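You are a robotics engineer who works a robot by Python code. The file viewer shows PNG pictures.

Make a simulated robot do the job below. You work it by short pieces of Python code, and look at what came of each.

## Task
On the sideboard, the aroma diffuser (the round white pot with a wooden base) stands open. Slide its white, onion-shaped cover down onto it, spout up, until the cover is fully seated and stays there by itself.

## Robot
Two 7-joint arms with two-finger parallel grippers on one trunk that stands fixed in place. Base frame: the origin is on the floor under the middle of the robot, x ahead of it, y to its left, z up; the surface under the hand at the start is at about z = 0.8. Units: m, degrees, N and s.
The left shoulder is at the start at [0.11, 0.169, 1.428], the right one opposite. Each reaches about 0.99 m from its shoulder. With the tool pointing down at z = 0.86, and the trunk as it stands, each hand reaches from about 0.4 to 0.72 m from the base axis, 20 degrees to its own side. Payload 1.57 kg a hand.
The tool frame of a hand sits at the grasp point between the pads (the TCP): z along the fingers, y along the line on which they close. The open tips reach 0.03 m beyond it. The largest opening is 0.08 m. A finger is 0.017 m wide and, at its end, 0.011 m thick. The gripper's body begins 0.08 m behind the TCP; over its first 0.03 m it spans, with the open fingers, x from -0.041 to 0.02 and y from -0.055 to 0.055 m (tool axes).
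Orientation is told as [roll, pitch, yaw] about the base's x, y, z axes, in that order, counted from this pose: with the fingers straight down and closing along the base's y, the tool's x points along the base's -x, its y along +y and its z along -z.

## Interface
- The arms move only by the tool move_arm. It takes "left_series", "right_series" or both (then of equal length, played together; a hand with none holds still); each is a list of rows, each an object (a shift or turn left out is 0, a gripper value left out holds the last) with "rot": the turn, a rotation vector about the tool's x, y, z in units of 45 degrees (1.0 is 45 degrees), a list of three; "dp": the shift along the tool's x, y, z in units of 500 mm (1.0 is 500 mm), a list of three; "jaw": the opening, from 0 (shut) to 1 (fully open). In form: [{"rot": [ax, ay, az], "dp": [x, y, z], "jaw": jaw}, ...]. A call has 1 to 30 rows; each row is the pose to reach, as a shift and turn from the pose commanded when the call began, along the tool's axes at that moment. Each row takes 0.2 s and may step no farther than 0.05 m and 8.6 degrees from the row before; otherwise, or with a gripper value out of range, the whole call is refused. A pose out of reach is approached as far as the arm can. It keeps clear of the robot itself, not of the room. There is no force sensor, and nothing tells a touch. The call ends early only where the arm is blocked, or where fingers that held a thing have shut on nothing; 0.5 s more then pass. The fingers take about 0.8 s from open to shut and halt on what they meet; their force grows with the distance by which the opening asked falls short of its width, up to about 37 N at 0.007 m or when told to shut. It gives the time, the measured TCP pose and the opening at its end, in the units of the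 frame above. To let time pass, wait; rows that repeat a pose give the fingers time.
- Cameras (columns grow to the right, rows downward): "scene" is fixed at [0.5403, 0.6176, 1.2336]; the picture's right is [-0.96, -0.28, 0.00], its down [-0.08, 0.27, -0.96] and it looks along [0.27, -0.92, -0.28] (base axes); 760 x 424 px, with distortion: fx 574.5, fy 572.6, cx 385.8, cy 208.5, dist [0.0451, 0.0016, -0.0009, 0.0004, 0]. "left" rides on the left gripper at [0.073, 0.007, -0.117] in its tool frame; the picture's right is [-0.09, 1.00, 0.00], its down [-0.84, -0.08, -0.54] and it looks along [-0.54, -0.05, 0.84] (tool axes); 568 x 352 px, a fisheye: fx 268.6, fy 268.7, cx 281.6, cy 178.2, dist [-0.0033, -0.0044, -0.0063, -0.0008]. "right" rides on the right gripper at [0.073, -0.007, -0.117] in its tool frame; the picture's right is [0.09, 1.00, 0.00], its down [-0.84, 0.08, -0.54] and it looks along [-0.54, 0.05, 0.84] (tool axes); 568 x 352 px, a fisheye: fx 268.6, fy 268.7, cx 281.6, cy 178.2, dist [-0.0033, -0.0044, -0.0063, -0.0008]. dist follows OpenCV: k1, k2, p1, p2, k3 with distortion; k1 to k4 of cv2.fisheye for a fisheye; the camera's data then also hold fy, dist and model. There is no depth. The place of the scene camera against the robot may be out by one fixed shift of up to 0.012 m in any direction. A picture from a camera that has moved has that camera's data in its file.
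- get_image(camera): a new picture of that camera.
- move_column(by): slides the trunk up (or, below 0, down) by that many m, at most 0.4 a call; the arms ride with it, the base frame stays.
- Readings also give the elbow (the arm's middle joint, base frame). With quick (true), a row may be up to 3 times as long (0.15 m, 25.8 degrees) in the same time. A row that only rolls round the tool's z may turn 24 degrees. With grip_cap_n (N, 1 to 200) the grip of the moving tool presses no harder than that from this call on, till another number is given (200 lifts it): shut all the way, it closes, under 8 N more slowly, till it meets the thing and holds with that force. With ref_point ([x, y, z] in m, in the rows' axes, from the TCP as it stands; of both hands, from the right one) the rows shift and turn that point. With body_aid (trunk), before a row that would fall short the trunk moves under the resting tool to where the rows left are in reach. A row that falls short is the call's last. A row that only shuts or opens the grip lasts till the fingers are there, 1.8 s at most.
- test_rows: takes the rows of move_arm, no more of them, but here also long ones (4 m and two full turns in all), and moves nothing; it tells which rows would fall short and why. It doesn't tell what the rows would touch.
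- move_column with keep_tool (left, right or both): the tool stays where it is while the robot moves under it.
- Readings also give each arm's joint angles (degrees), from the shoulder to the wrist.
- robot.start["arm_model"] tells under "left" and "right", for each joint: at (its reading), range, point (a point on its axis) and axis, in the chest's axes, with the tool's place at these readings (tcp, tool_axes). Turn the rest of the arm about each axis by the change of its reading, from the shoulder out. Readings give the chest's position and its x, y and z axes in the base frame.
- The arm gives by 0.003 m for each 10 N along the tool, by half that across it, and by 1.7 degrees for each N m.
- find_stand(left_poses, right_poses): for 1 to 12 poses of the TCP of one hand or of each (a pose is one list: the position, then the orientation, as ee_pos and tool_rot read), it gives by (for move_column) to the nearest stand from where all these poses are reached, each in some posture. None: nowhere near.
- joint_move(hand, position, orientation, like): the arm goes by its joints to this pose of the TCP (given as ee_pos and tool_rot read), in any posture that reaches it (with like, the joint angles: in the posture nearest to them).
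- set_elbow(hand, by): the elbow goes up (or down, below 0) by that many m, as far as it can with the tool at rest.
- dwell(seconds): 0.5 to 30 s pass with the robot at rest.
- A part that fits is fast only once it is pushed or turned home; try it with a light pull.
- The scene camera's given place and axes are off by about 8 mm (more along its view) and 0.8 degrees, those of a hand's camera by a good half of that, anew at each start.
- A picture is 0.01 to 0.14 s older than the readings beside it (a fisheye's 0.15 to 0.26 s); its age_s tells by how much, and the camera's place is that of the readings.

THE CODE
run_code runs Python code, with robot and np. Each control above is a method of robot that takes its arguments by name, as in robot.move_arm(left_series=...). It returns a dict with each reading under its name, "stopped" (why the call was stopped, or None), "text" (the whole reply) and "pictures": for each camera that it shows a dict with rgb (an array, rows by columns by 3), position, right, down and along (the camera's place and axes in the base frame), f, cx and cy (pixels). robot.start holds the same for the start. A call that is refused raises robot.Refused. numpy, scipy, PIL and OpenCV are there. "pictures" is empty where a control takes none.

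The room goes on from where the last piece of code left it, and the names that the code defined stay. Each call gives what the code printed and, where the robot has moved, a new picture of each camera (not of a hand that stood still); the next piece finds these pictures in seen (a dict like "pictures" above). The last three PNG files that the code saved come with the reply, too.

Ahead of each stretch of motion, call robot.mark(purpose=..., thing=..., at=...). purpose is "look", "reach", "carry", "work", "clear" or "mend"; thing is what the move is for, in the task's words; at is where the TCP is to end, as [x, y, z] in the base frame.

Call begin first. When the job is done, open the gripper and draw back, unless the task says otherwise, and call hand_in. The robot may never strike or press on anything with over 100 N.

Request:
begin()

```text
The code runs in /workdir/runs/start0.
t: 0.0
left_ee_pos: [0.6834, 0.2038, 1.1792]
left_tool_rot: [0.0, 0.2, 0.0]
left_grip_width: 0.08
left_joint angles: [37.2, 36.6, -21.1, 3.8, 15.2, -39.7, 10.8]
left_elbow: [0.4901, 0.2384, 1.3944]
right_ee_pos: [0.6316, -0.3073, 1.0835]
right_tool_rot: [0.1, 0.2, 0.1]
right_grip_width: 0.0801
right_joint angles: [-40.2, 34.9, 35.6, 2.8, -14.5, -35.1, -34.5]
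right_elbow: [0.4642, -0.1965, 1.3368]
trunk travel left (down, up): [-0.741, 0.149]
chest position: [0.0049, -0.0002, 1.3419]
chest axes: [[1.0, 0.0004, -0.0035], [-0.0004, 1.0, -0.0002], [0.0035, 0.0002, 1.0]]
at 0 s; pictures: scene, right, left
```

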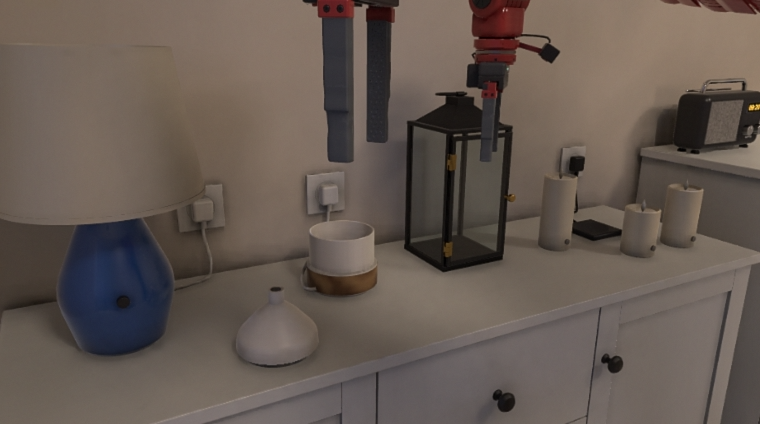

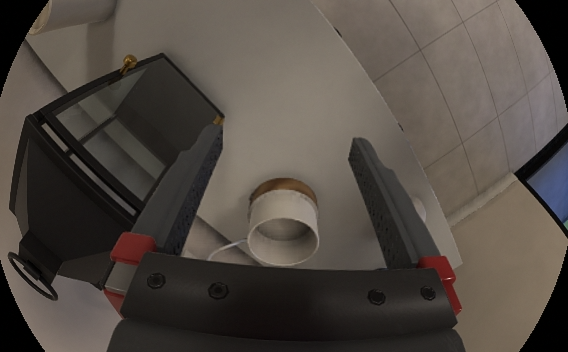

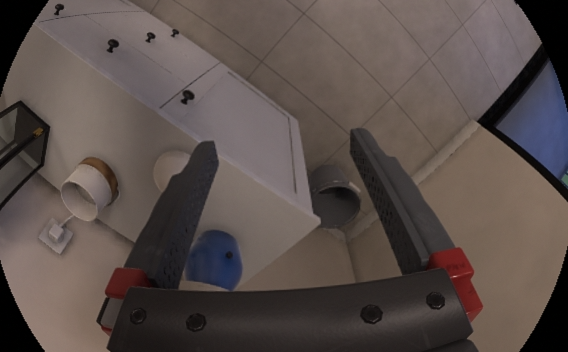

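```python
from PIL import Image
import cv2, json
s=robot.start
print(s.keys())
for k,p in s['pictures'].items():
    print(k,{a:(b if a!='rgb' else b.shape) for a,b in p.items()})
print(s['arm_model'])
def crop(p,box,sc,name):
    im=Image.fromarray(np.asarray(p['rgb']).astype(np.uint8)).crop(box)
    im=im.resize((int(im.width*sc),int(im.height*sc)),Image.BICUBIC); im.save(name)
crop(s['pictures']['scene'],(220,200,400,380),6,'a.png')
crop(s['pictures']['right'],(220,160,360,280),7,'b.png')
crop(s['pictures']['left'],(40,130,220,250),6,'c.png')
```

```text
dict_keys(['stopped', 'text', 't', 'left_ee_pos', 'left_tool_rot', 'left_grip_width', 'left_joint angles', 'left_elbow', 'right_ee_pos', 'right_tool_rot', 'right_grip_width', 'right_joint angles', 'right_elbow', 'trunk travel left (down, up)', 'chest position', 'chest axes', 'pictures', 'arm_model'])
scene {'position': array([0.5403, 0.6176, 1.2336]), 'right': array([-0.9611, -0.276 ,  0.    ]), 'down': array([-0.0774,  0.2694, -0.9599]), 'along': array([ 0.265 , -0.9226, -0.2803]), 'f': 574.5, 'cx': 385.8, 'cy': 208.5, 'fy': 572.6, 'dist': array([ 0.0451,  0.0016, -0.0009,  0.0004,  0.    ]), 'model': 'radial', 'age_s': 0.085, 'rgb': (424, 760, 3)}
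right {'position': array([ 0.5596, -0.3125,  1.2002]), 'right': array([-9.310e-02,  9.956e-01, -6.000e-04]), 'down': array([0.8364, 0.0785, 0.5425]), 'along': array([ 0.5402,  0.05  , -0.8401]), 'f': 268.6, 'cx': 281.6, 'cy': 178.2, 'fy': 268.7, 'dist': array([-0.0033, -0.0044, -0.0063, -0.0008]), 'model': 'fisheye', 'age_s': 0.218, 'rgb': (352, 568, 3)}
left {'position': array([0.6095, 0.2097, 1.2968]), 'right': array([ 0.0901,  0.9959, -0.0011]), 'down': array([ 0.8378, -0.0752,  0.5407]), 'along': array([ 0.5384, -0.0496, -0.8412]), 'f': 268.6, 'cx': 281.6, 'cy': 178.2, 'fy': 268.7, 'dist': array([-0.0033, -0.0044, -0.0063, -0.0008]), 'model': 'fisheye', 'age_s': 0.228, 'rgb': (352, 568, 3)}
{'left': {'at': [37.21, 36.62, -21.11, 3.8, 15.18, -39.73, 10.85], 'range': [[-141.0, 141.0], [-24.0, 37.0], [-36.0, 36.0], [-17.0, 37.0], [-164.0, 164.0], [-39.0, 39.0], [-172.0, 172.0]], 'point': [[0.105, 0.1691, 0.086], [0.1768, 0.2232, -0.0616], [0.2726, 0.27, -0.0234], [0.4858, 0.2392, 0.0563], [0.535, 0.2298, 0.0847], [0.6737, 0.2033, 0.0572], [0.674, 0.2033, -0.0028]], 'axis': [[-0.0035, -0.0002, 1.0], [1.8141, -2.3894, 0.0058], [-0.5479, -0.4114, 1.879], [-0.2184, -3.8878, -0.915], [-0.8547, 0.1639, -0.4925], [-0.5637, -2.9466, -0.0025], [-0.0058, 0.0003, 1.0]], 'slides': [False, False, False, False, False, False, False], 'tcp': [0.6749, 0.2032, -0.1578], 'tool_axes': [[-1.0, -0.0003, -0.0058], [-0.0003, 1.0, -0.0003], [0.0058, -0.0003, -1.0]]}, 'right': {'at': [-40.18, 34.93, 35.63, 2.79, -14.46, -35.13, -34.48], 'range': [[-141.0, 141.0], [-24.0, 37.0], [-36.0, 36.0], [-17.0, 37.0], [-164.0, 164.0], [-39.0, 39.0], [-172.0, 172.0]], 'point': [[0.105, -0.1697, 0.0859], [0.1721, -0.1135, -0.0659], [0.2707, -0.074, -0.0389], [0.4619, -0.1968, -0.0032], [0.5076, -0.2281, 0.0123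], [0.6233, -0.3072, -0.039], [0.6237, -0.3072, -0.099]], 'axis': [[0.0035, 0.0002, -1.0], [1.9355, -2.2921, 0.0062], [0.397, 0.33, -1.9322], [-1.9652, -3.3447, -0.975], [0.7937, -0.5451, 0.27], [-1.696, -2.4746, -0.0102], [0.006, 0.0, -1.0]], 'slides': [False, False, False, False, False, False, False], 'tcp': [0.6246, -0.3072, -0.254], 'tool_axes': [[-1.0, -0.001, -0.006], [-0.001, 1.0, 0.0], [0.006, 0.0, -1.0]]}}
at 0 s; pictures: a.png, b.png, c.png
```

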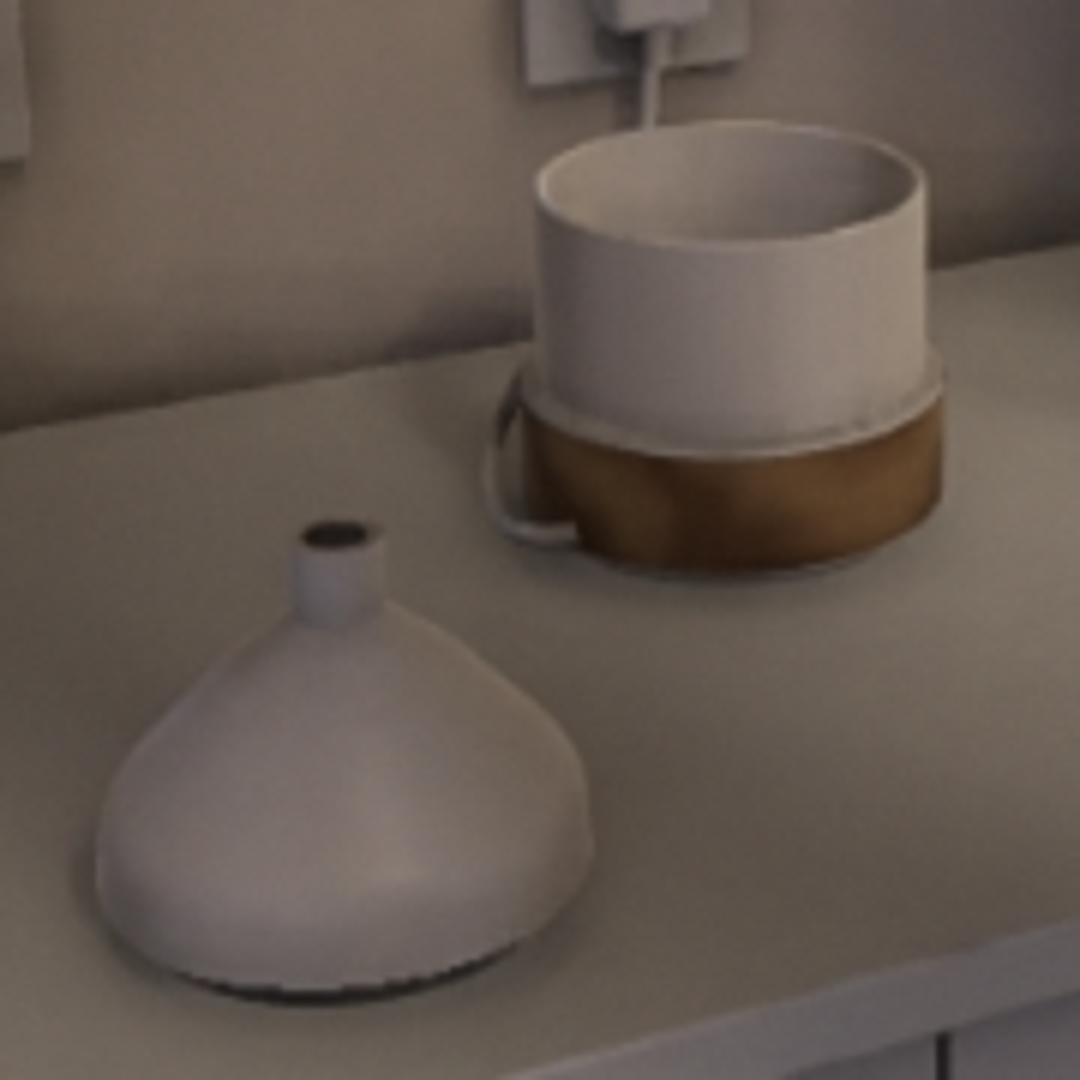

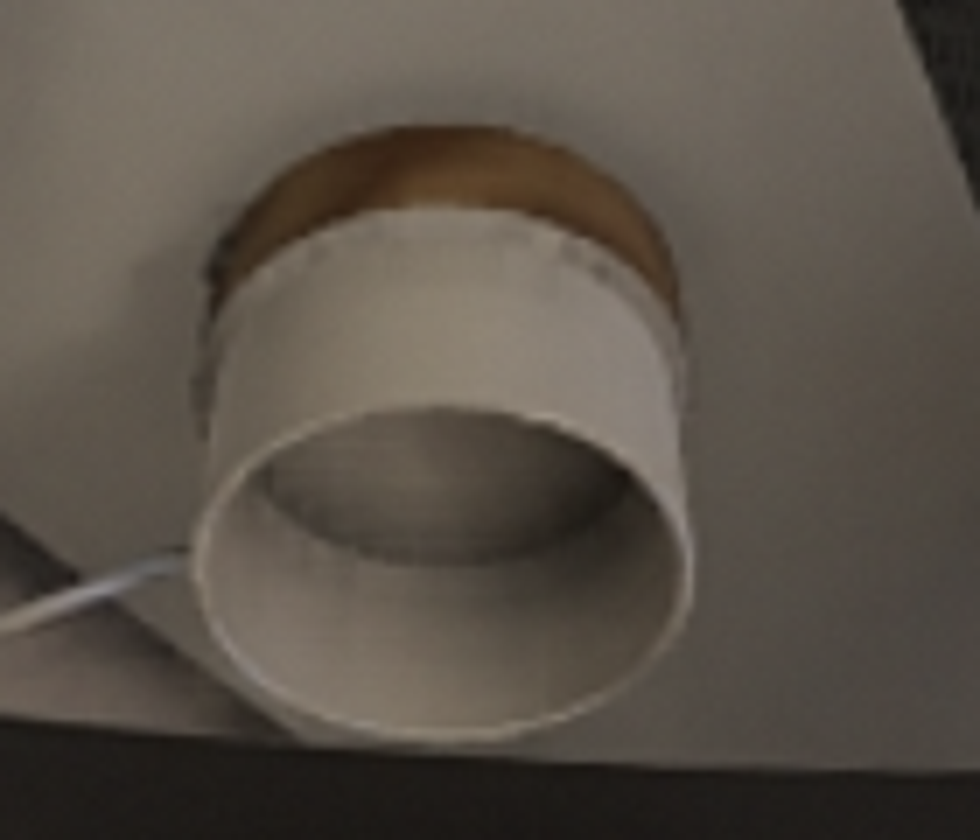

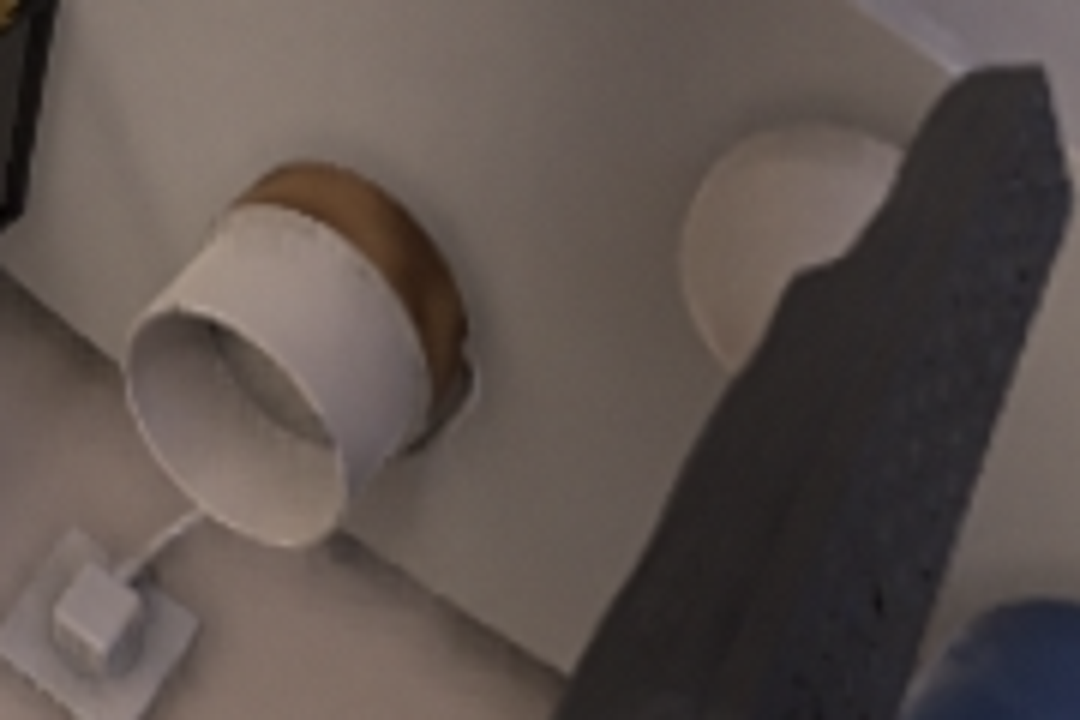

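```python
from scipy.optimize import least_squares
from scipy.spatial.transform import Rotation as Rot
def Kof(p): return np.array([[p['f'],0,p['cx']],[0,p['fy'],p['cy']],[0,0,1.]])
def Rof(p):
    R=np.array([p['right'],p['down'],p['along']],float)
    u,_,vt=np.linalg.svd(R); return u@vt
def proj(p,X):
    X=np.atleast_2d(X).astype(float); c=(X-p['position'])@Rof(p).T
    d=np.array(p['dist'],float)
    if p['model']=='fisheye':
        r=np.hypot(c[:,0],c[:,1]); th=np.arctan2(r,c[:,2])
        td=th*(1+d[0]*th**2+d[1]*th**4+d[2]*th**6+d[3]*th**8)
        x=c[:,0]/np.maximum(r,1e-9)*td; y=c[:,1]/np.maximum(r,1e-9)*td
    else:
        a=c[:,0]/c[:,2]; b=c[:,1]/c[:,2]; r2=a*a+b*b
        k=1+d[0]*r2+d[1]*r2**2+d[4]*r2**3
        x=a*k+2*d[2]*a*b+d[3]*(r2+2*a*a); y=b*k+d[2]*(r2+2*b*b)+2*d[3]*a*b
    return np.c_[x*p['f']+p['cx'],y*p['fy']+p['cy']]
def ray(p,uv):
    uv=np.atleast_2d(uv).astype(float).reshape(-1,1,2)
    if p['model']=='fisheye': n=cv2.fisheye.undistortPoints(uv,Kof(p),np.array(p['dist'],float))
    else: n=cv2.undistortPoints(uv,Kof(p),np.array(p['dist'],float))
    n=n.reshape(-1,2); d=np.c_[n,np.ones(len(n))]@Rof(p)
    return d/np.linalg.norm(d,axis=1)[:,None]
def onz(p,uv,z):
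    d=ray(p,uv); t=(z-p['position'][2])/d[:,2]; return p['position']+d*t[:,None]
def tri(obs):
    A=np.zeros((3,3));b=np.zeros(3)
    for p,uv in obs:
        d=ray(p,uv)[0];M=np.eye(3)-np.outer(d,d);A+=M;b+=M@p['position']
    X=np.linalg.solve(A,b)
    return X,[ (proj(p,X)[0]-uv).round(1) for p,uv in obs]
def uncrop(pts,box,sc): return (np.array(pts,float)+0.5)/sc-0.5+np.array(box[:2])
S0,R0,L0=[s['pictures'][k] for k in('scene','right','left')]
rs=uncrop([(537,185),(560,152),(620,132),(740,121),(850,132),(905,155),(925,178),(900,210),(830,235),(720,247),(620,238),(560,215)],(220,200),6)
rr=uncrop([(195,570),(220,490),(300,432),(440,402),(560,425),(650,480),(692,570),(660,660),(570,720),(450,740),(330,720),(230,655)],(220,160),7)
rl=uncrop([(128,370),(140,325),(185,308),(240,325),(300,380),(335,440),(345,490),(325,535),(285,545),(220,522),(160,460),(135,410)],(40,130),6)
def circ(c,r,n=180):
    a=np.linspace(0,2*np.pi,n,endpoint=False); return np.c_[c[0]+r*np.cos(a),c[1]+r*np.sin(a),np.full(n,c[2])]
def cres(p,pts,c,r):
    q=proj(p,circ(c,r,720)); 
    D=np.linalg.norm(pts[:,None]-q[None],axis=2); i=D.argmin(1)
    t=q[(i+1)%720]-q[i-1]; t/=np.linalg.norm(t,axis=1)[:,None]
    e=pts-q[i]; return e[:,0]*t[:,1]-e[:,1]*t[:,0]
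for combo in ([(S0,rs),(R0,rr),(L0,rl)],[(R0,rr),(L0,rl)],[(S0,rs),(R0,rr)]):
    f=least_squares(lambda x:np.concatenate([cres(p,q,x[:3],x[3]) for p,q in combo]),[0.85,-0.25,0.9,0.05],diff_step=1e-4)
    print(f.x,np.abs(f.fun).mean())
print(tri([(S0,uncrop((345,860),(220,200),6)),(L0,uncrop((815,265),(40,130),6))]))
for z in (0.78,0.8,0.82): print(z,onz(S0,uncrop([(345,1000),(735,580)],(220,200),6),z), onz(R0,uncrop([(440,122)],(220,160),7),z))
```

```text
[ 0.87197382 -0.28260366  0.91272656  0.05727407] 1.8822387676927965
[ 0.86903676 -0.28268982  0.91178919  0.05625067] 1.4814948456380044
[ 0.87092042 -0.28201267  0.91241782  0.05733664] 2.189981283433062
(array([ 0.89202934, -0.05491973,  0.81195049]), [array([3.1, 1.2]), array([0.7, 2. ])])
0.78 [[ 0.89476702 -0.04704487  0.78      ]
 [ 0.8865918  -0.29575404  0.78      ]] [[ 0.82701419 -0.28620375  0.78      ]]
0.8 [[ 0.87913796 -0.01773954  0.8       ]
 [ 0.8713232  -0.2554827   0.8       ]] [[ 0.81428624 -0.28745536  0.8       ]]
0.82 [[ 0.86350891  0.01156579  0.82      ]
 [ 0.85605461 -0.21521136  0.82      ]] [[ 0.80155829 -0.28870696  0.82      ]]
at 0 s; pictures: none, as the robot has not moved
```

```python
def show(p,box,sc,name,gam=0.7,over=None):
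    a=np.asarray(p['rgb']).astype(float)[box[1]:box[3],box[0]:box[2]]
    a=(255*np.clip(a/np.percentile(a,99.8),0,1)**gam).astype(np.uint8)
    a=cv2.resize(a,None,fx=sc,fy=sc,interpolation=cv2.INTER_CUBIC)
    if over is not None:
        for q,col in over:
            for u in q:
                v=(u-np.array(box[:2])+0.5)*sc-0.5
                if np.all(np.abs(v)<1e4): cv2.circle(a,(int(round(v[0])),int(round(v[1]))),1,col,-1)
    Image.fromarray(a).save(name)
show(S0,(0,0,760,424),2.5,'a.png');show(R0,(0,0,568,352),3,'b.png');show(L0,(0,0,568,352),3,'c.png')
for pitch in (0,-20,-45,-70,-90):
  for yaw in (0,):
    P=[[0.89,-0.06,0.9,0,pitch,yaw],[0.89,-0.06,1.05,0,pitch,yaw],[0.87,-0.28,1.05,0,pitch,yaw],[0.87,-0.28,0.95,0,pitch,yaw]]
    try: print(pitch,yaw,robot.find_stand(right_poses=P)['text'])
    except Exception as e: print(e)
```

```text
0 0 by: None
-20 0 by: None
-45 0 by: None
-70 0 by: -0.3
-90 0 by: -0.3
at 0 s; pictures: scene, a.png, b.png, c.png
```

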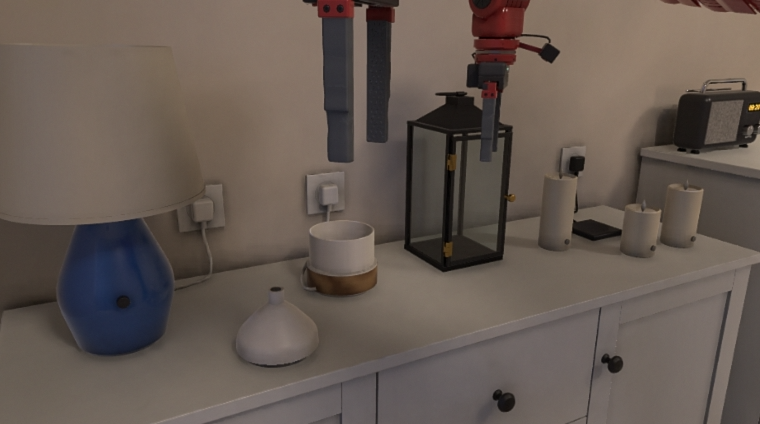

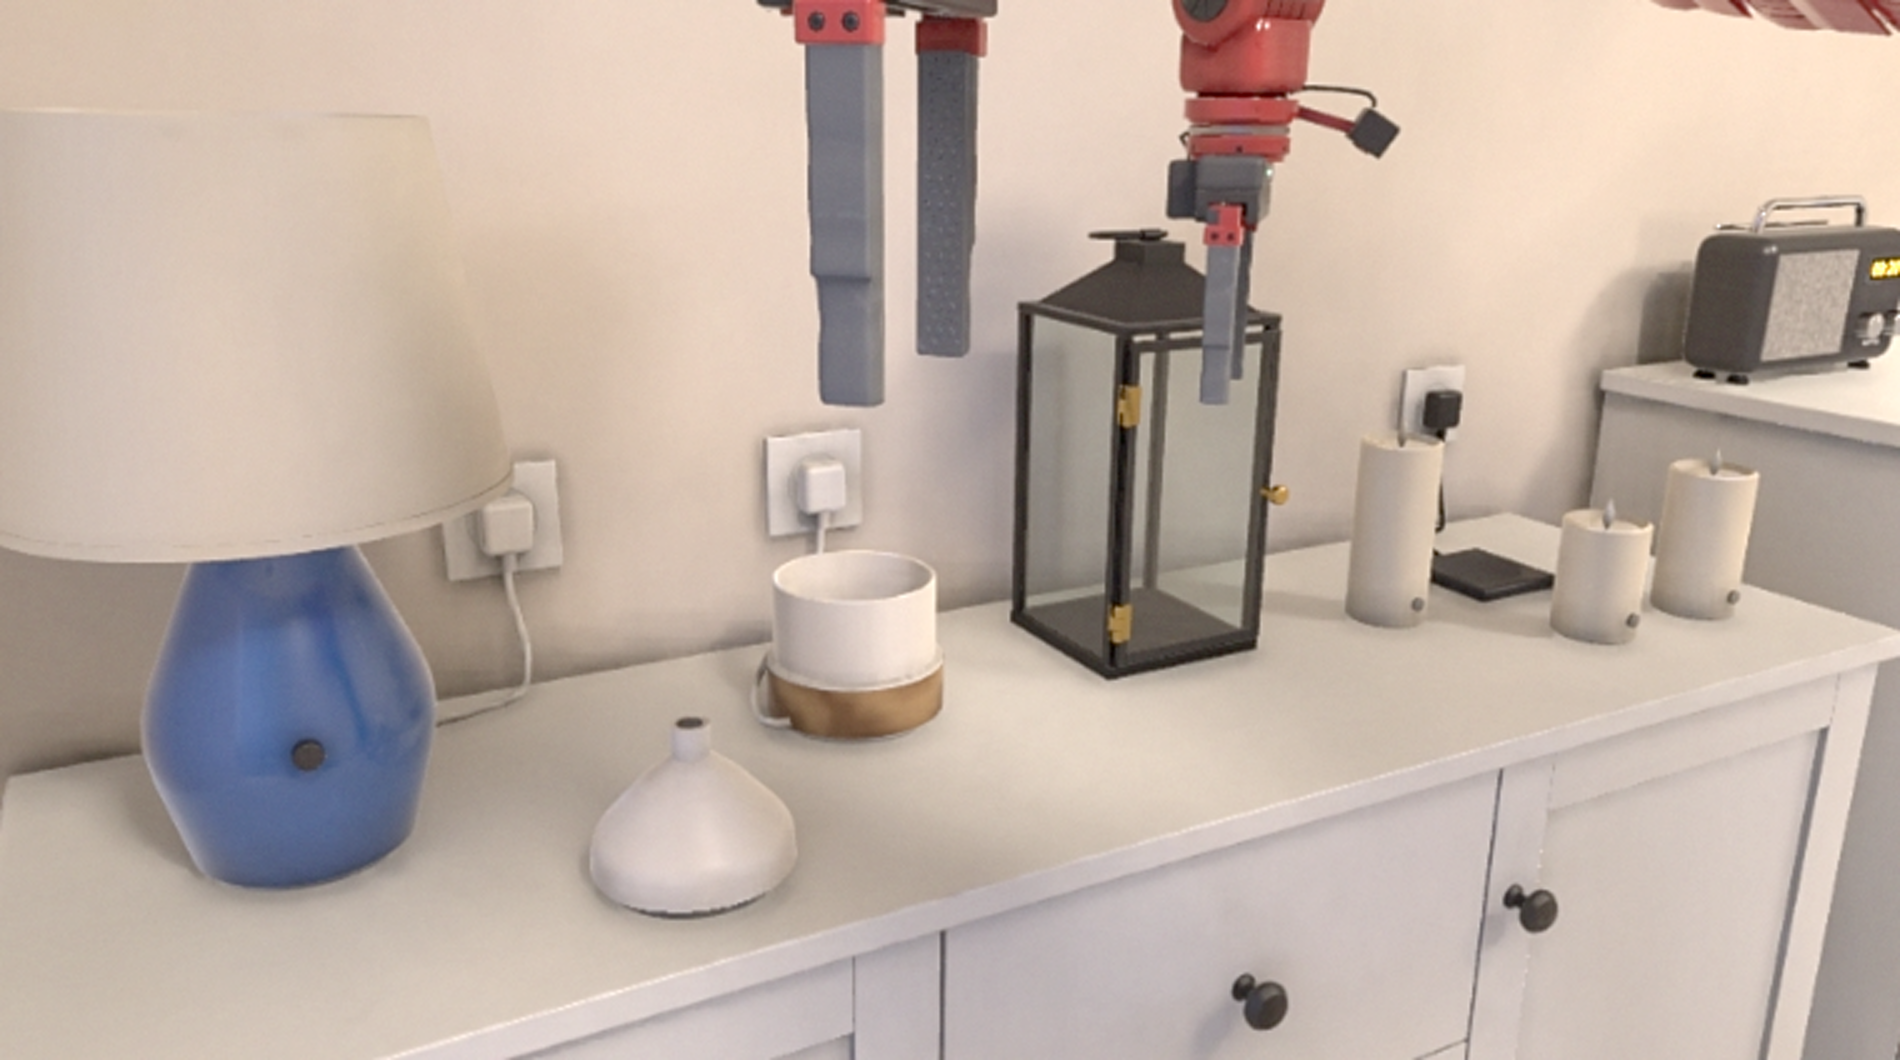

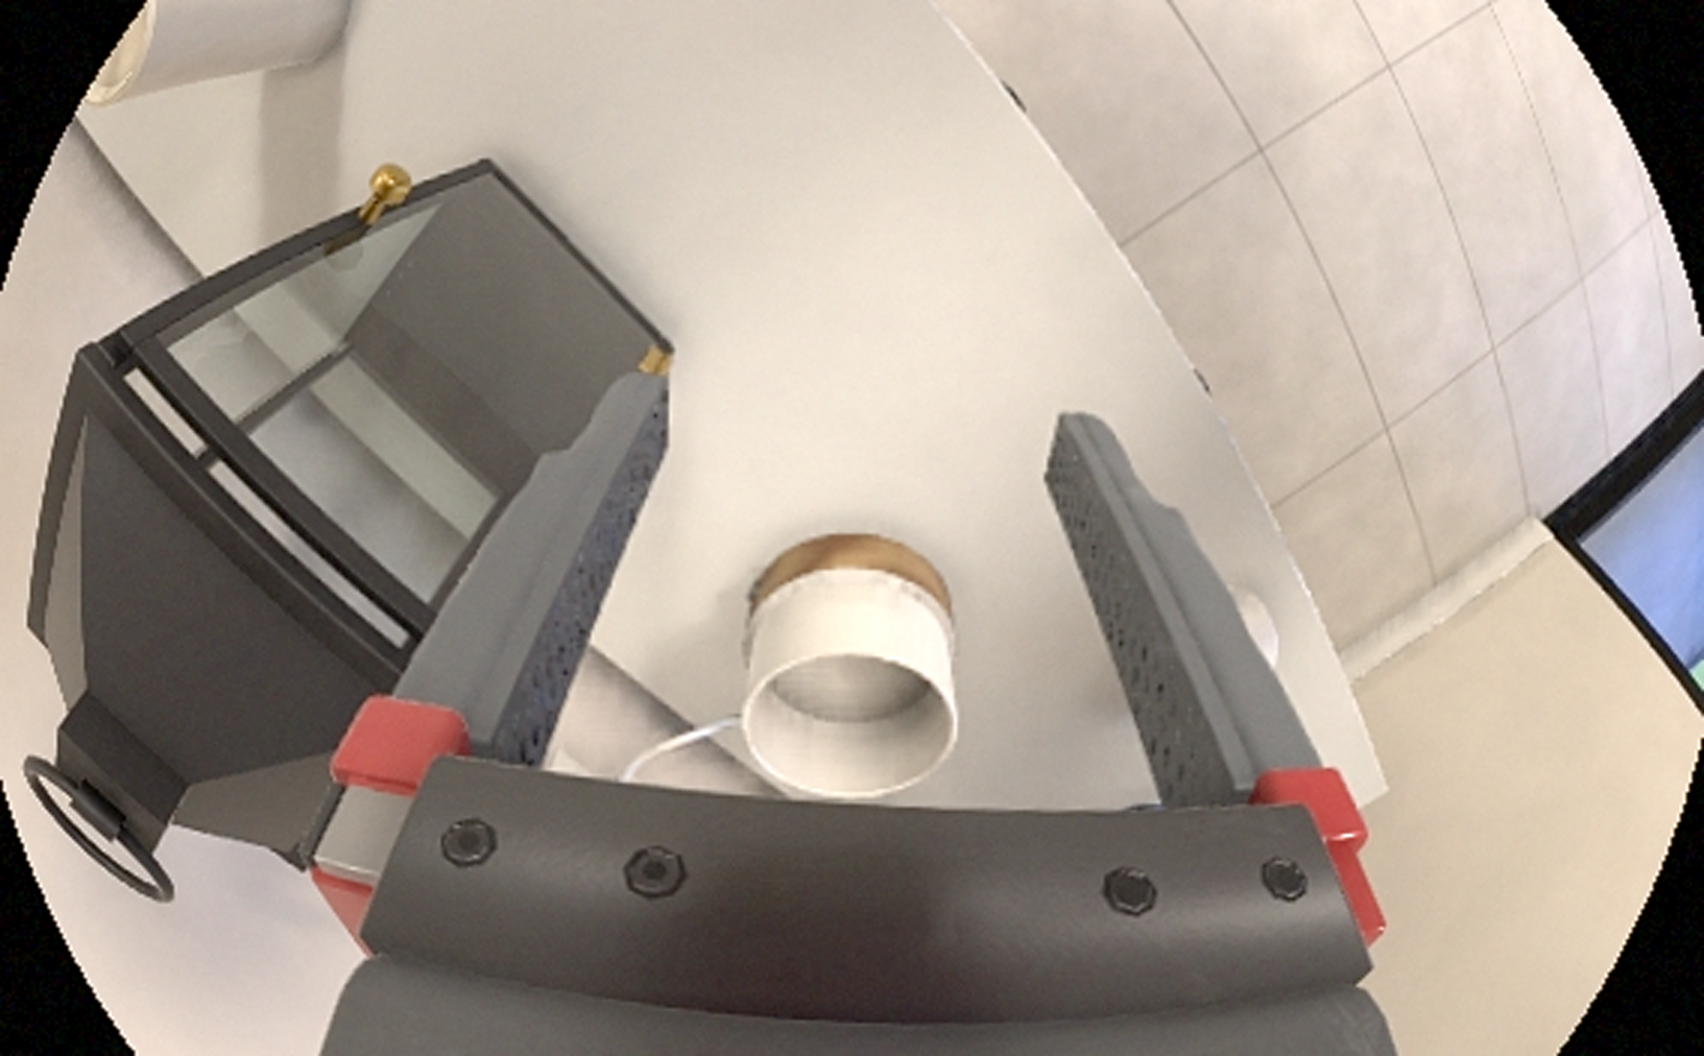

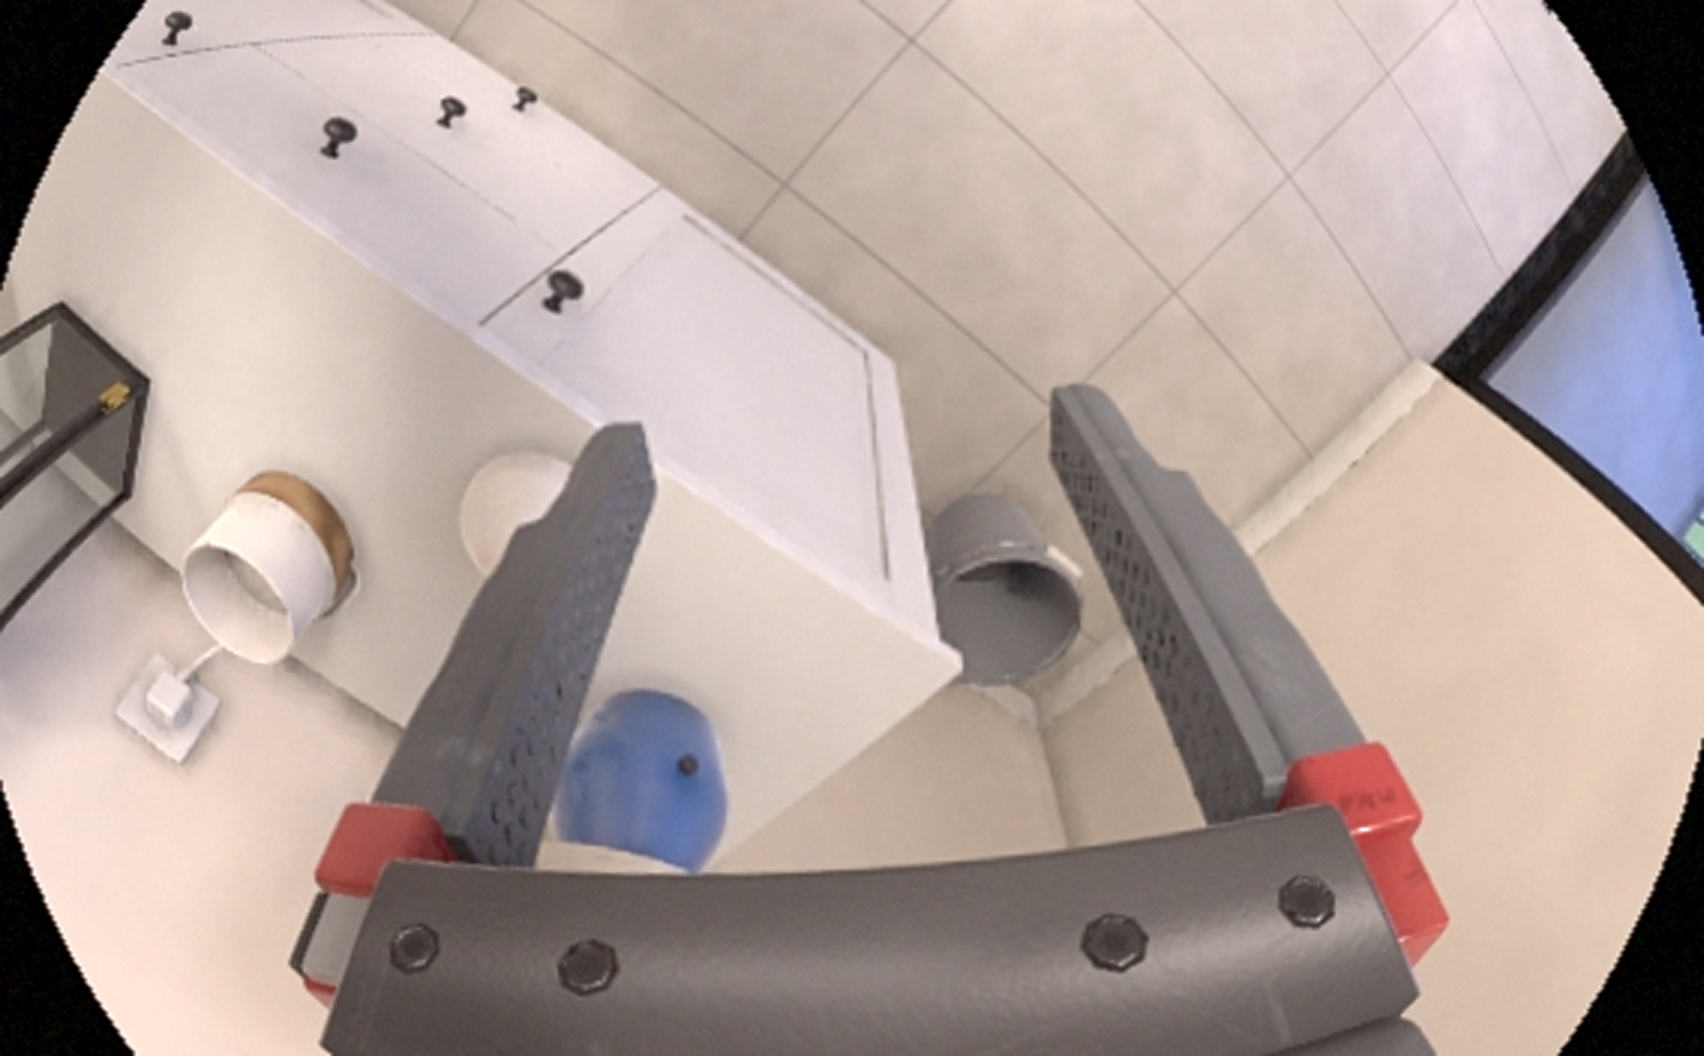

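```python
us=lambda p:uncrop(p,(0,0),2.5); uh=lambda p:uncrop(p,(0,0),3)
np.set_printoptions(precision=4,suppress=True,linewidth=150)
print('lantern near corner',tri([(S0,us((1113,679))),(R0,uh((675,350))),(L0,uh((150,381)))]))
print('lantern right corner',tri([(S0,us((1256,648))),(R0,uh((487,158))),(L0,uh((62,303)))]))
print('lantern back corner',tri([(S0,us((1011,621))),(L0,uh((131,497)))]))
print('lantern knob',tri([(S0,us((1278,494))),(R0,uh((390,185)))]))
print('lantern top r',tri([(S0,us((1281,316))),(R0,uh((85,347)))]))
print('lamp button',tri([(S0,us((308,755))),(L0,uh((687,765)))]))
print('knob',tri([(S0,us((1266,1005))),(L0,uh((340,130)))]))
print('knob2',tri([(S0,us((1539,909))),(L0,uh((178,22)))]))
print('socket',tri([(S0,us((861,429))),(L0,uh((115,712)))]),tri([(S0,us((765,437))),(L0,uh((181,762)))]))
print('front edge',onz(S0,us([(400,1058),(1000,890),(1890,635)]),0.8),onz(L0,uh([(110,75),(480,345),(960,660)]),0.8),onz(R0,uh([(935,0),(1200,385),(1388,790)]),0.8))
print('back edge',onz(S0,us([(10,778),(700,650),(1510,514)]),0.8))
print('lamp base',onz(S0,us([(290,887)]),0.8))
AM=s['arm_model']
def fk(h,q,full=False):
    m=AM[h]; R=np.eye(3); t=np.zeros(3); pts=[]
    for i in range(7):
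        p=np.array(m['point'][i]); pts.append(R@p+t)
        Ri=Rot.from_rotvec(np.array(m['axis'][i])*np.radians(q[i]-m['at'][i])).as_matrix()
        t=t+R@(p-Ri@p); R=R@Ri
    T=R@np.array(m['tcp'])+t; A=R@np.array(m['tool_axes']).T
    return (T,A,np.array(pts)) if full else (T,A)
R_base=np.diag([-1.,1,-1])
def Rt(rpy): return Rot.from_euler('xyz',rpy,degrees=True).as_matrix()@R_base
def rpy(R): return Rot.from_matrix(R@R_base).as_euler('xyz',degrees=True)
ch0=np.array(s['chest position']); CA=np.array(s['chest axes']).T
def ik(h,P,R,dz,q0=None):
    m=AM[h]; lo,hi=np.array(m['range']).T
    q0=np.array(m['at'] if q0 is None else q0)
    def f(q):
        T,A=fk(h,q); T=CA@T+ch0+[0,0,dz]; A=CA@A
        return np.r_[(T-P)*1000,Rot.from_matrix(A@R.T).as_rotvec()*200,(q-q0)*0.003]
    r=least_squares(f,np.clip(q0,lo+.01,hi-.01),bounds=(lo,hi))
    return r.x,np.linalg.norm(r.fun[:6])
for dz in(-0.15,-0.3,-0.4):
  for pitch in(0,-15,-30,-45,-60,-75,-90):
    o=[]
    for P in ([0.89,-0.06,0.9],[0.87,-0.28,1.02]):
        q,e=ik('right',np.array(P),Rt([0,pitch,0]),dz); o.append((q.round(0),round(e,1)))
    print(dz,pitch,o)
```

```text
lantern near corner (array([ 0.7083, -0.3885,  0.8146]), [array([ 2.2, -0.7]), array([-1. ,  2.9]), array([ 1.2, -0.8])])
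lantern right corner (array([ 0.6084, -0.4878,  0.8155]), [array([ 3.2, -1.6]), array([-1.1,  3.2]), array([ 1.7, -0.5])])
lantern back corner (array([ 0.8215, -0.5173,  0.8024]), [array([1.6, 0.2]), array([0.5, 1. ])])
lantern knob (array([ 0.5997, -0.4655,  0.9463]), [array([2.1, 0.4]), array([0. , 3.6])])
lantern top r (array([ 0.6073, -0.4829,  1.0787]), [array([1.9, 0.7]), array([0. , 5.4])])
lamp button (array([1.0558, 0.0503, 0.9048]), [array([1.6, 1.2]), array([0.3, 1.1])])
knob (array([ 0.571 , -0.2149,  0.6719]), [array([ 3.8, -0.3]), array([0.9, 1.9])])
knob2 (array([ 0.3906, -0.398 ,  0.6683]), [array([ 3.8, -1.2]), array([1. , 1.6])])
socket (array([ 0.9425, -0.4719,  0.9755]), [array([0., 0.]), array([0., 0.])]) (array([ 0.9979, -0.4078,  0.9781]), [array([0.9, 0.6]), array([0.2, 0.8])])
front edge [[ 0.9565  0.1295  0.8   ]
 [ 0.7231 -0.0908  0.8   ]
 [ 0.1149 -0.6967  0.8   ]] [[ 0.4354 -0.3702  0.8   ]
 [ 0.7491 -0.0572  0.8   ]
 [ 1.0577  0.2635  0.8   ]] [[ 0.5176 -0.2749  0.8   ]
 [ 0.697  -0.0982  0.8   ]
 [ 1.0639  0.2709  0.8   ]]
back edge [[ 1.3884 -0.0538  0.8   ]
 [ 1.056  -0.3865  0.8   ]
 [ 0.3879 -1.0028  0.8   ]]
lamp base [[1.1148 0.0147 0.8   ]]
-0.15 0 [(array([-18.,  28.,   5.,   7.,   1., -30.,   8.]), np.float64(114.1)), (array([ -2.,  32.,   5.,   7.,  -1., -34.,  -9.]), np.float64(104.9))]
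-0.15 -15 [(array([-18.,  28.,   5.,   7.,  -1., -27.,   9.]), np.float64(78.7)), (array([ -1.,  32.,   5.,   7.,   1., -32.,  -8.]), np.float64(67.7))]
-0.15 -30 [(array([-19.,  27.,   5.,   7.,  -3., -24.,  10.]), np.float64(45.5)), (array([ -0.,  31.,   5.,   7.,   4., -29.,  -9.]), np.float64(31.7))]
-0.15 -45 [(array([-20.,  26.,   4.,   7.,  -7., -20.,  13.]), np.float64(16.2)), (array([ -8.,  31.,  12.,   7.,  11., -25., -15.]), np.float64(0.0))]
-0.15 -60 [(array([-33.,  24.,  13.,   7.,  -4., -15.,  13.]), np.float64(0.0)), (array([-27.,  31.,  29.,   3.,  30., -18., -37.]), np.float64(0.0))]
-0.15 -75 [(array([-24.,  24.,  12.,   0.,  63.,  -0., -56.]), np.float64(0.0)), (array([-14.,  20.,  22.,  18.,  33., -21.,  -2.]), np.float64(0.0))]
-0.15 -90 [(array([-22.,  21.,   9.,   4.,  40.,   3., -32.]), np.float64(6.4)), (array([ -9.,  18.,  18.,  19.,  29., -14.,  -1.]), np.float64(0.0))]
-0.3 0 [(array([-18.,  33.,   5.,   7.,  -1., -34.,   8.]), np.float64(121.9)), (array([ -2.,  36.,   4.,   7.,  -4., -37.,  -9.]), np.float64(132.5))]
-0.3 -15 [(array([-19.,  33.,   5.,   7.,  -3., -31.,   8.]), np.float64(84.9)), (array([ -1.,  36.,   5.,   7.,  -1., -34.,  -9.]), np.float64(94.8))]
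-0.3 -30 [(array([-19.,  32.,   4.,   7.,  -6., -29.,   8.]), np.float64(49.0)), (array([ -1.,  36.,   5.,   7.,   2., -32.,  -9.]), np.float64(57.6))]
-0.3 -45 [(array([-20.,  31.,   4.,   7.,  -9., -25.,   9.]), np.float64(15.1)), (array([ -0.,  36.,   5.,   7.,   5., -29.,  -9.]), np.float64(21.6))]
-0.3 -60 [(array([-41.,  31.,  20.,   6.,  -3., -19.,   1.]), np.float64(0.0)), (array([-19.,  36.,  19.,   6.,  10., -24., -23.]), np.float64(0.0))]
-0.3 -75 [(array([-49.,  31.,  26.,   2.,   4.,  -9.,  -7.]), np.float64(0.0)), (array([-33.,  36.,  32.,   5.,  28., -18., -42.]), np.float64(0.0))]
-0.3 -90 [(array([-53.,  25.,  29.,   6.,  18.,  -5.,  -5.]), np.float64(0.0)), (array([-19.,  24.,  26.,  18.,  38., -19.,  -6.]), np.float64(0.0))]
-0.4 0 [(array([-18.,  36.,   4.,   7.,  -3., -35.,   7.]), np.float64(140.3)), (array([ -1.,  37.,   3.,  10.,  -4., -39.,  -9.]), np.float64(165.5))]
-0.4 -15 [(array([-19.,  35.,   4.,   7.,  -5., -33.,   7.]), np.float64(102.8)), (array([ -0.,  37.,   4.,  10.,  -1., -37.,  -8.]), np.float64(127.5))]
-0.4 -30 [(array([-19.,  35.,   4.,   7.,  -7., -30.,   7.]), np.float64(66.2)), (array([  0.,  37.,   4.,  10.,   1., -35.,  -7.]), np.float64(89.7))]
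-0.4 -45 [(array([-20.,  35.,   4.,   7., -10., -27.,   8.]), np.float64(30.9)), (array([  0.,  37.,   5.,  10.,   4., -32.,  -8.]), np.float64(52.6))]
-0.4 -60 [(array([-28.,  34.,   9.,   8., -11., -24.,   6.]), np.float64(0.0)), (array([  1.,  37.,   5.,   9.,   7., -28.,  -9.]), np.float64(16.8))]
-0.4 -75 [(array([-49.,  34.,  25.,   6.,  -4., -15.,  -6.]), np.float64(0.0)), (array([-21.,  37.,  21.,   9.,  15., -24., -24.]), np.float64(0.0))]
-0.4 -90 [(array([-54.,  31.,  30.,   6.,  16.,  -8., -17.]), np.float64(0.0)), (array([-30.,  34.,  30.,  10.,  36., -19., -34.]), np.float64(0.0))]
at 0 s; pictures: none, as the robot has not moved
```

```python
def avg(cam,n=6):
    ps=[robot.get_image(camera=cam)['pictures'][cam] for _ in range(n)]
    p=dict(ps[-1]); p['rgb']=np.mean([np.asarray(q['rgb'],float) for q in ps],0); return p
S1=avg('scene');R1=avg('right');L1=avg('left')
show(S1,(225,275,330,375),10,'a.png',1.2);show(S1,(290,210,390,305),10,'b.png',1.2);show(S1,(300,0,570,175),6,'c.png',0.8)
```

```text
at 0 s; pictures: a.png, b.png, c.png
```

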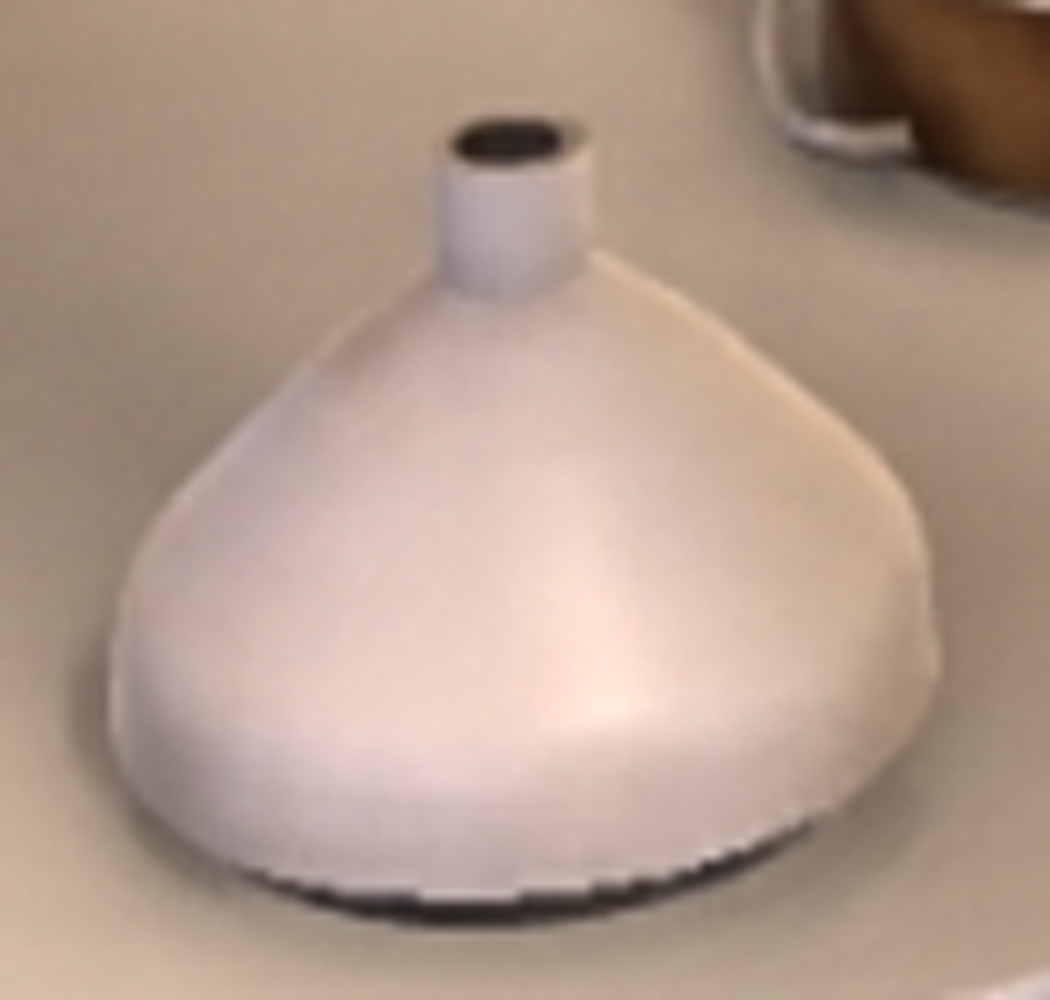

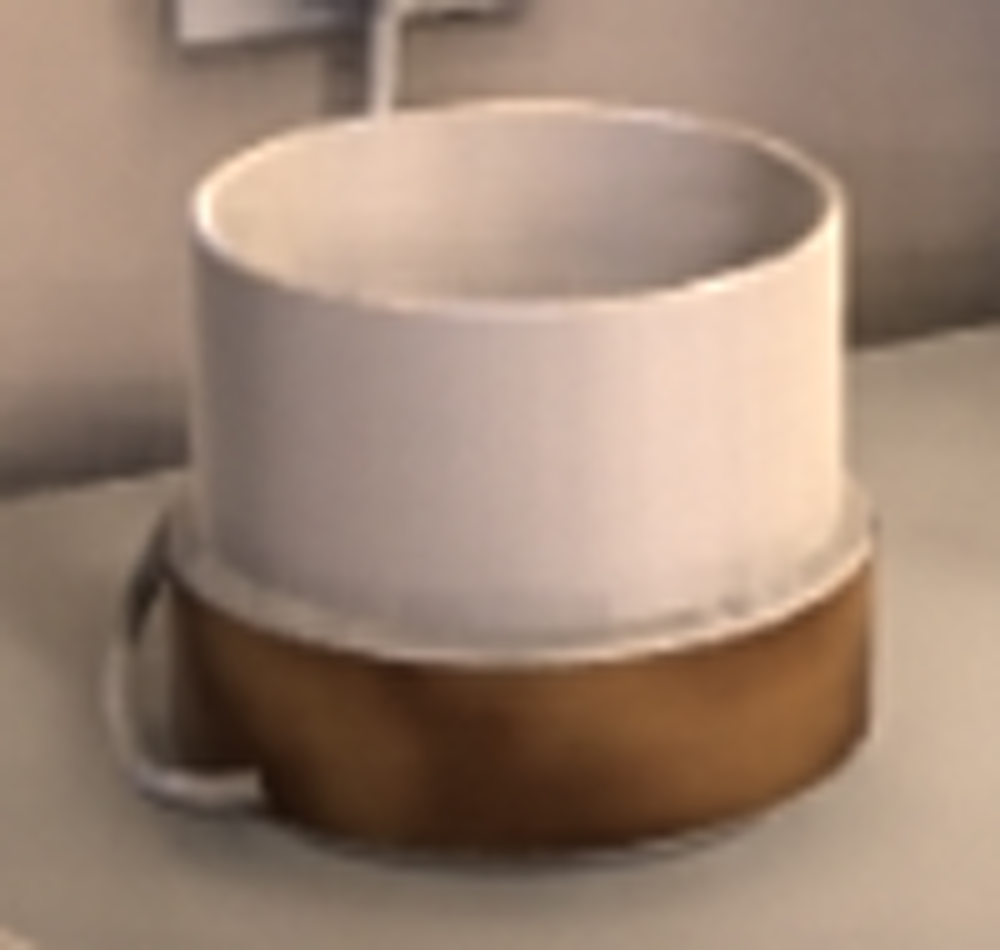

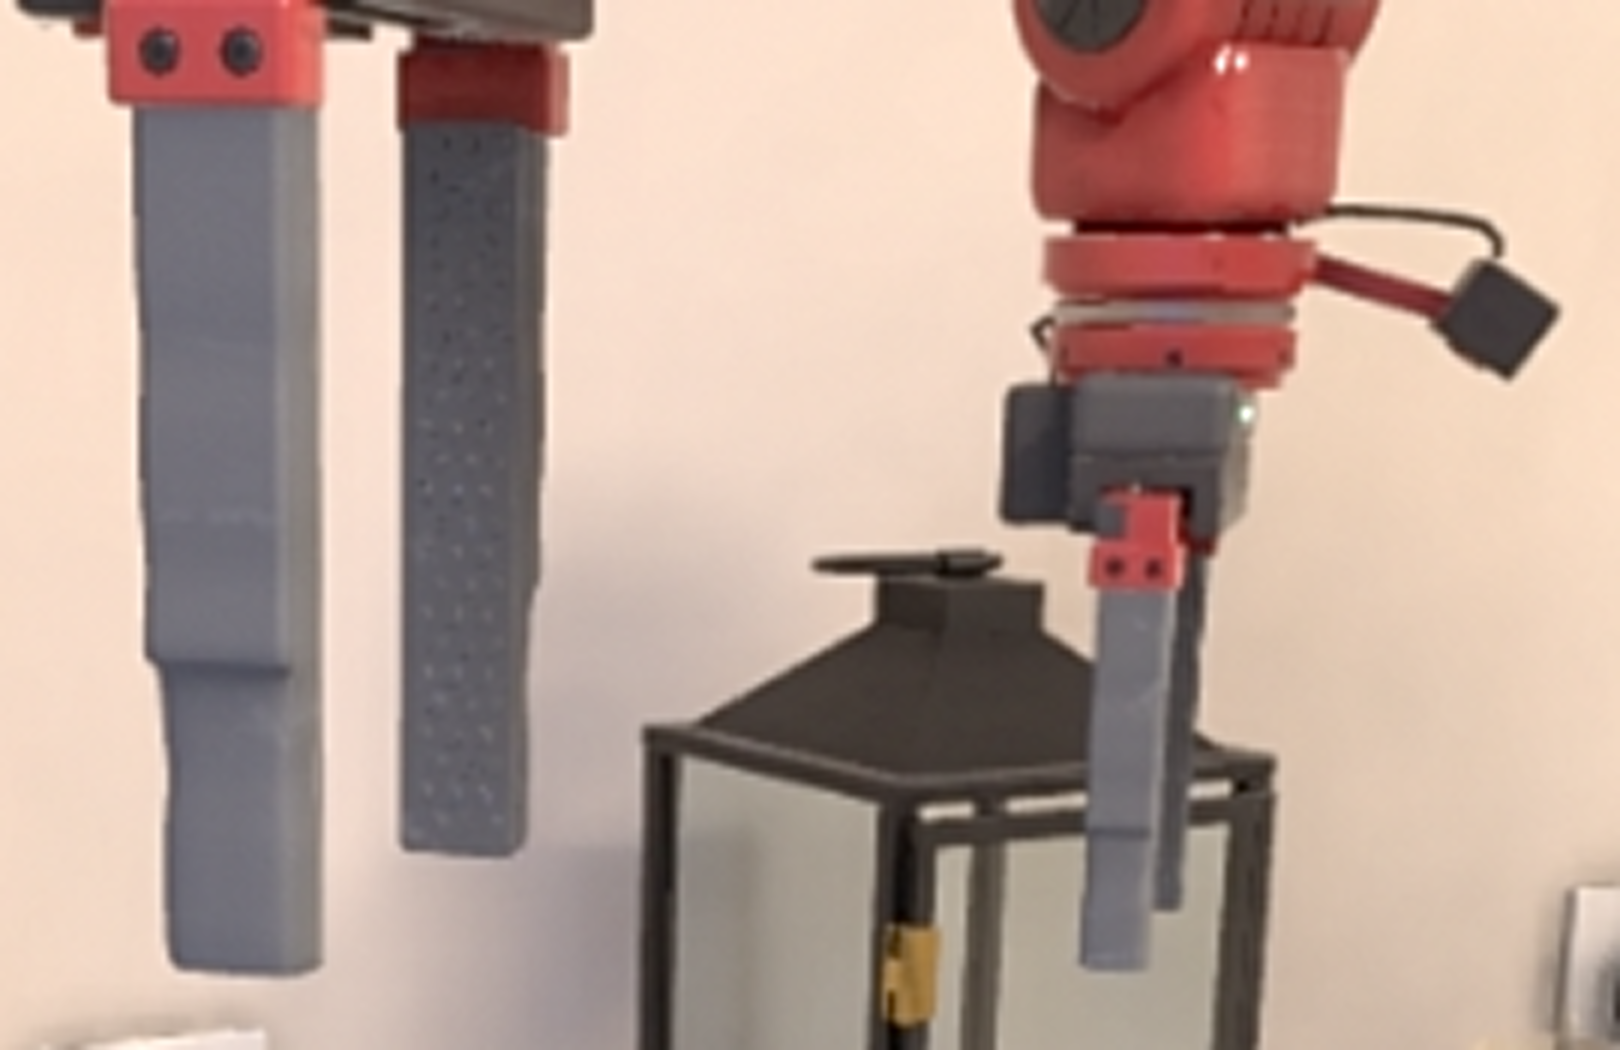

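```python
def toolpts(r,h,P): return np.array(r[h+'_ee_pos'])+np.atleast_2d(P)@Rt(r[h+'_tool_rot']).T
tips=[[.0075,.04,.03],[-.0075,.04,.03],[.0075,-.04,.03],[-.0075,-.04,.03]]
show(R1,(190,100,390,280),8,'a.png',0.8,[(proj(R1,toolpts(s,'right',tips)),(0,255,0))])
show(L1,(185,110,385,190),8,'b.png',0.8,[(proj(L1,toolpts(s,'left',tips)),(0,255,0))])
show(L1,(0,90,200,260),8,'c.png',0.9)
print((proj(S1,toolpts(s,'left',[[0,-.04,.03],[0,.051,.03]]))-[300,0]+.5)*6,(proj(S1,toolpts(s,'right',[[0,-.04,.03],[0,.051,.03]]))-[300,0]+.5)*6)
```

```text
[[ 430.3931  879.4786]
 [ 193.224  1012.8569]] [[1157.4537  918.1979]
 [1120.3195  981.5859]]
at 0 s; pictures: a.png, b.png, c.png
```

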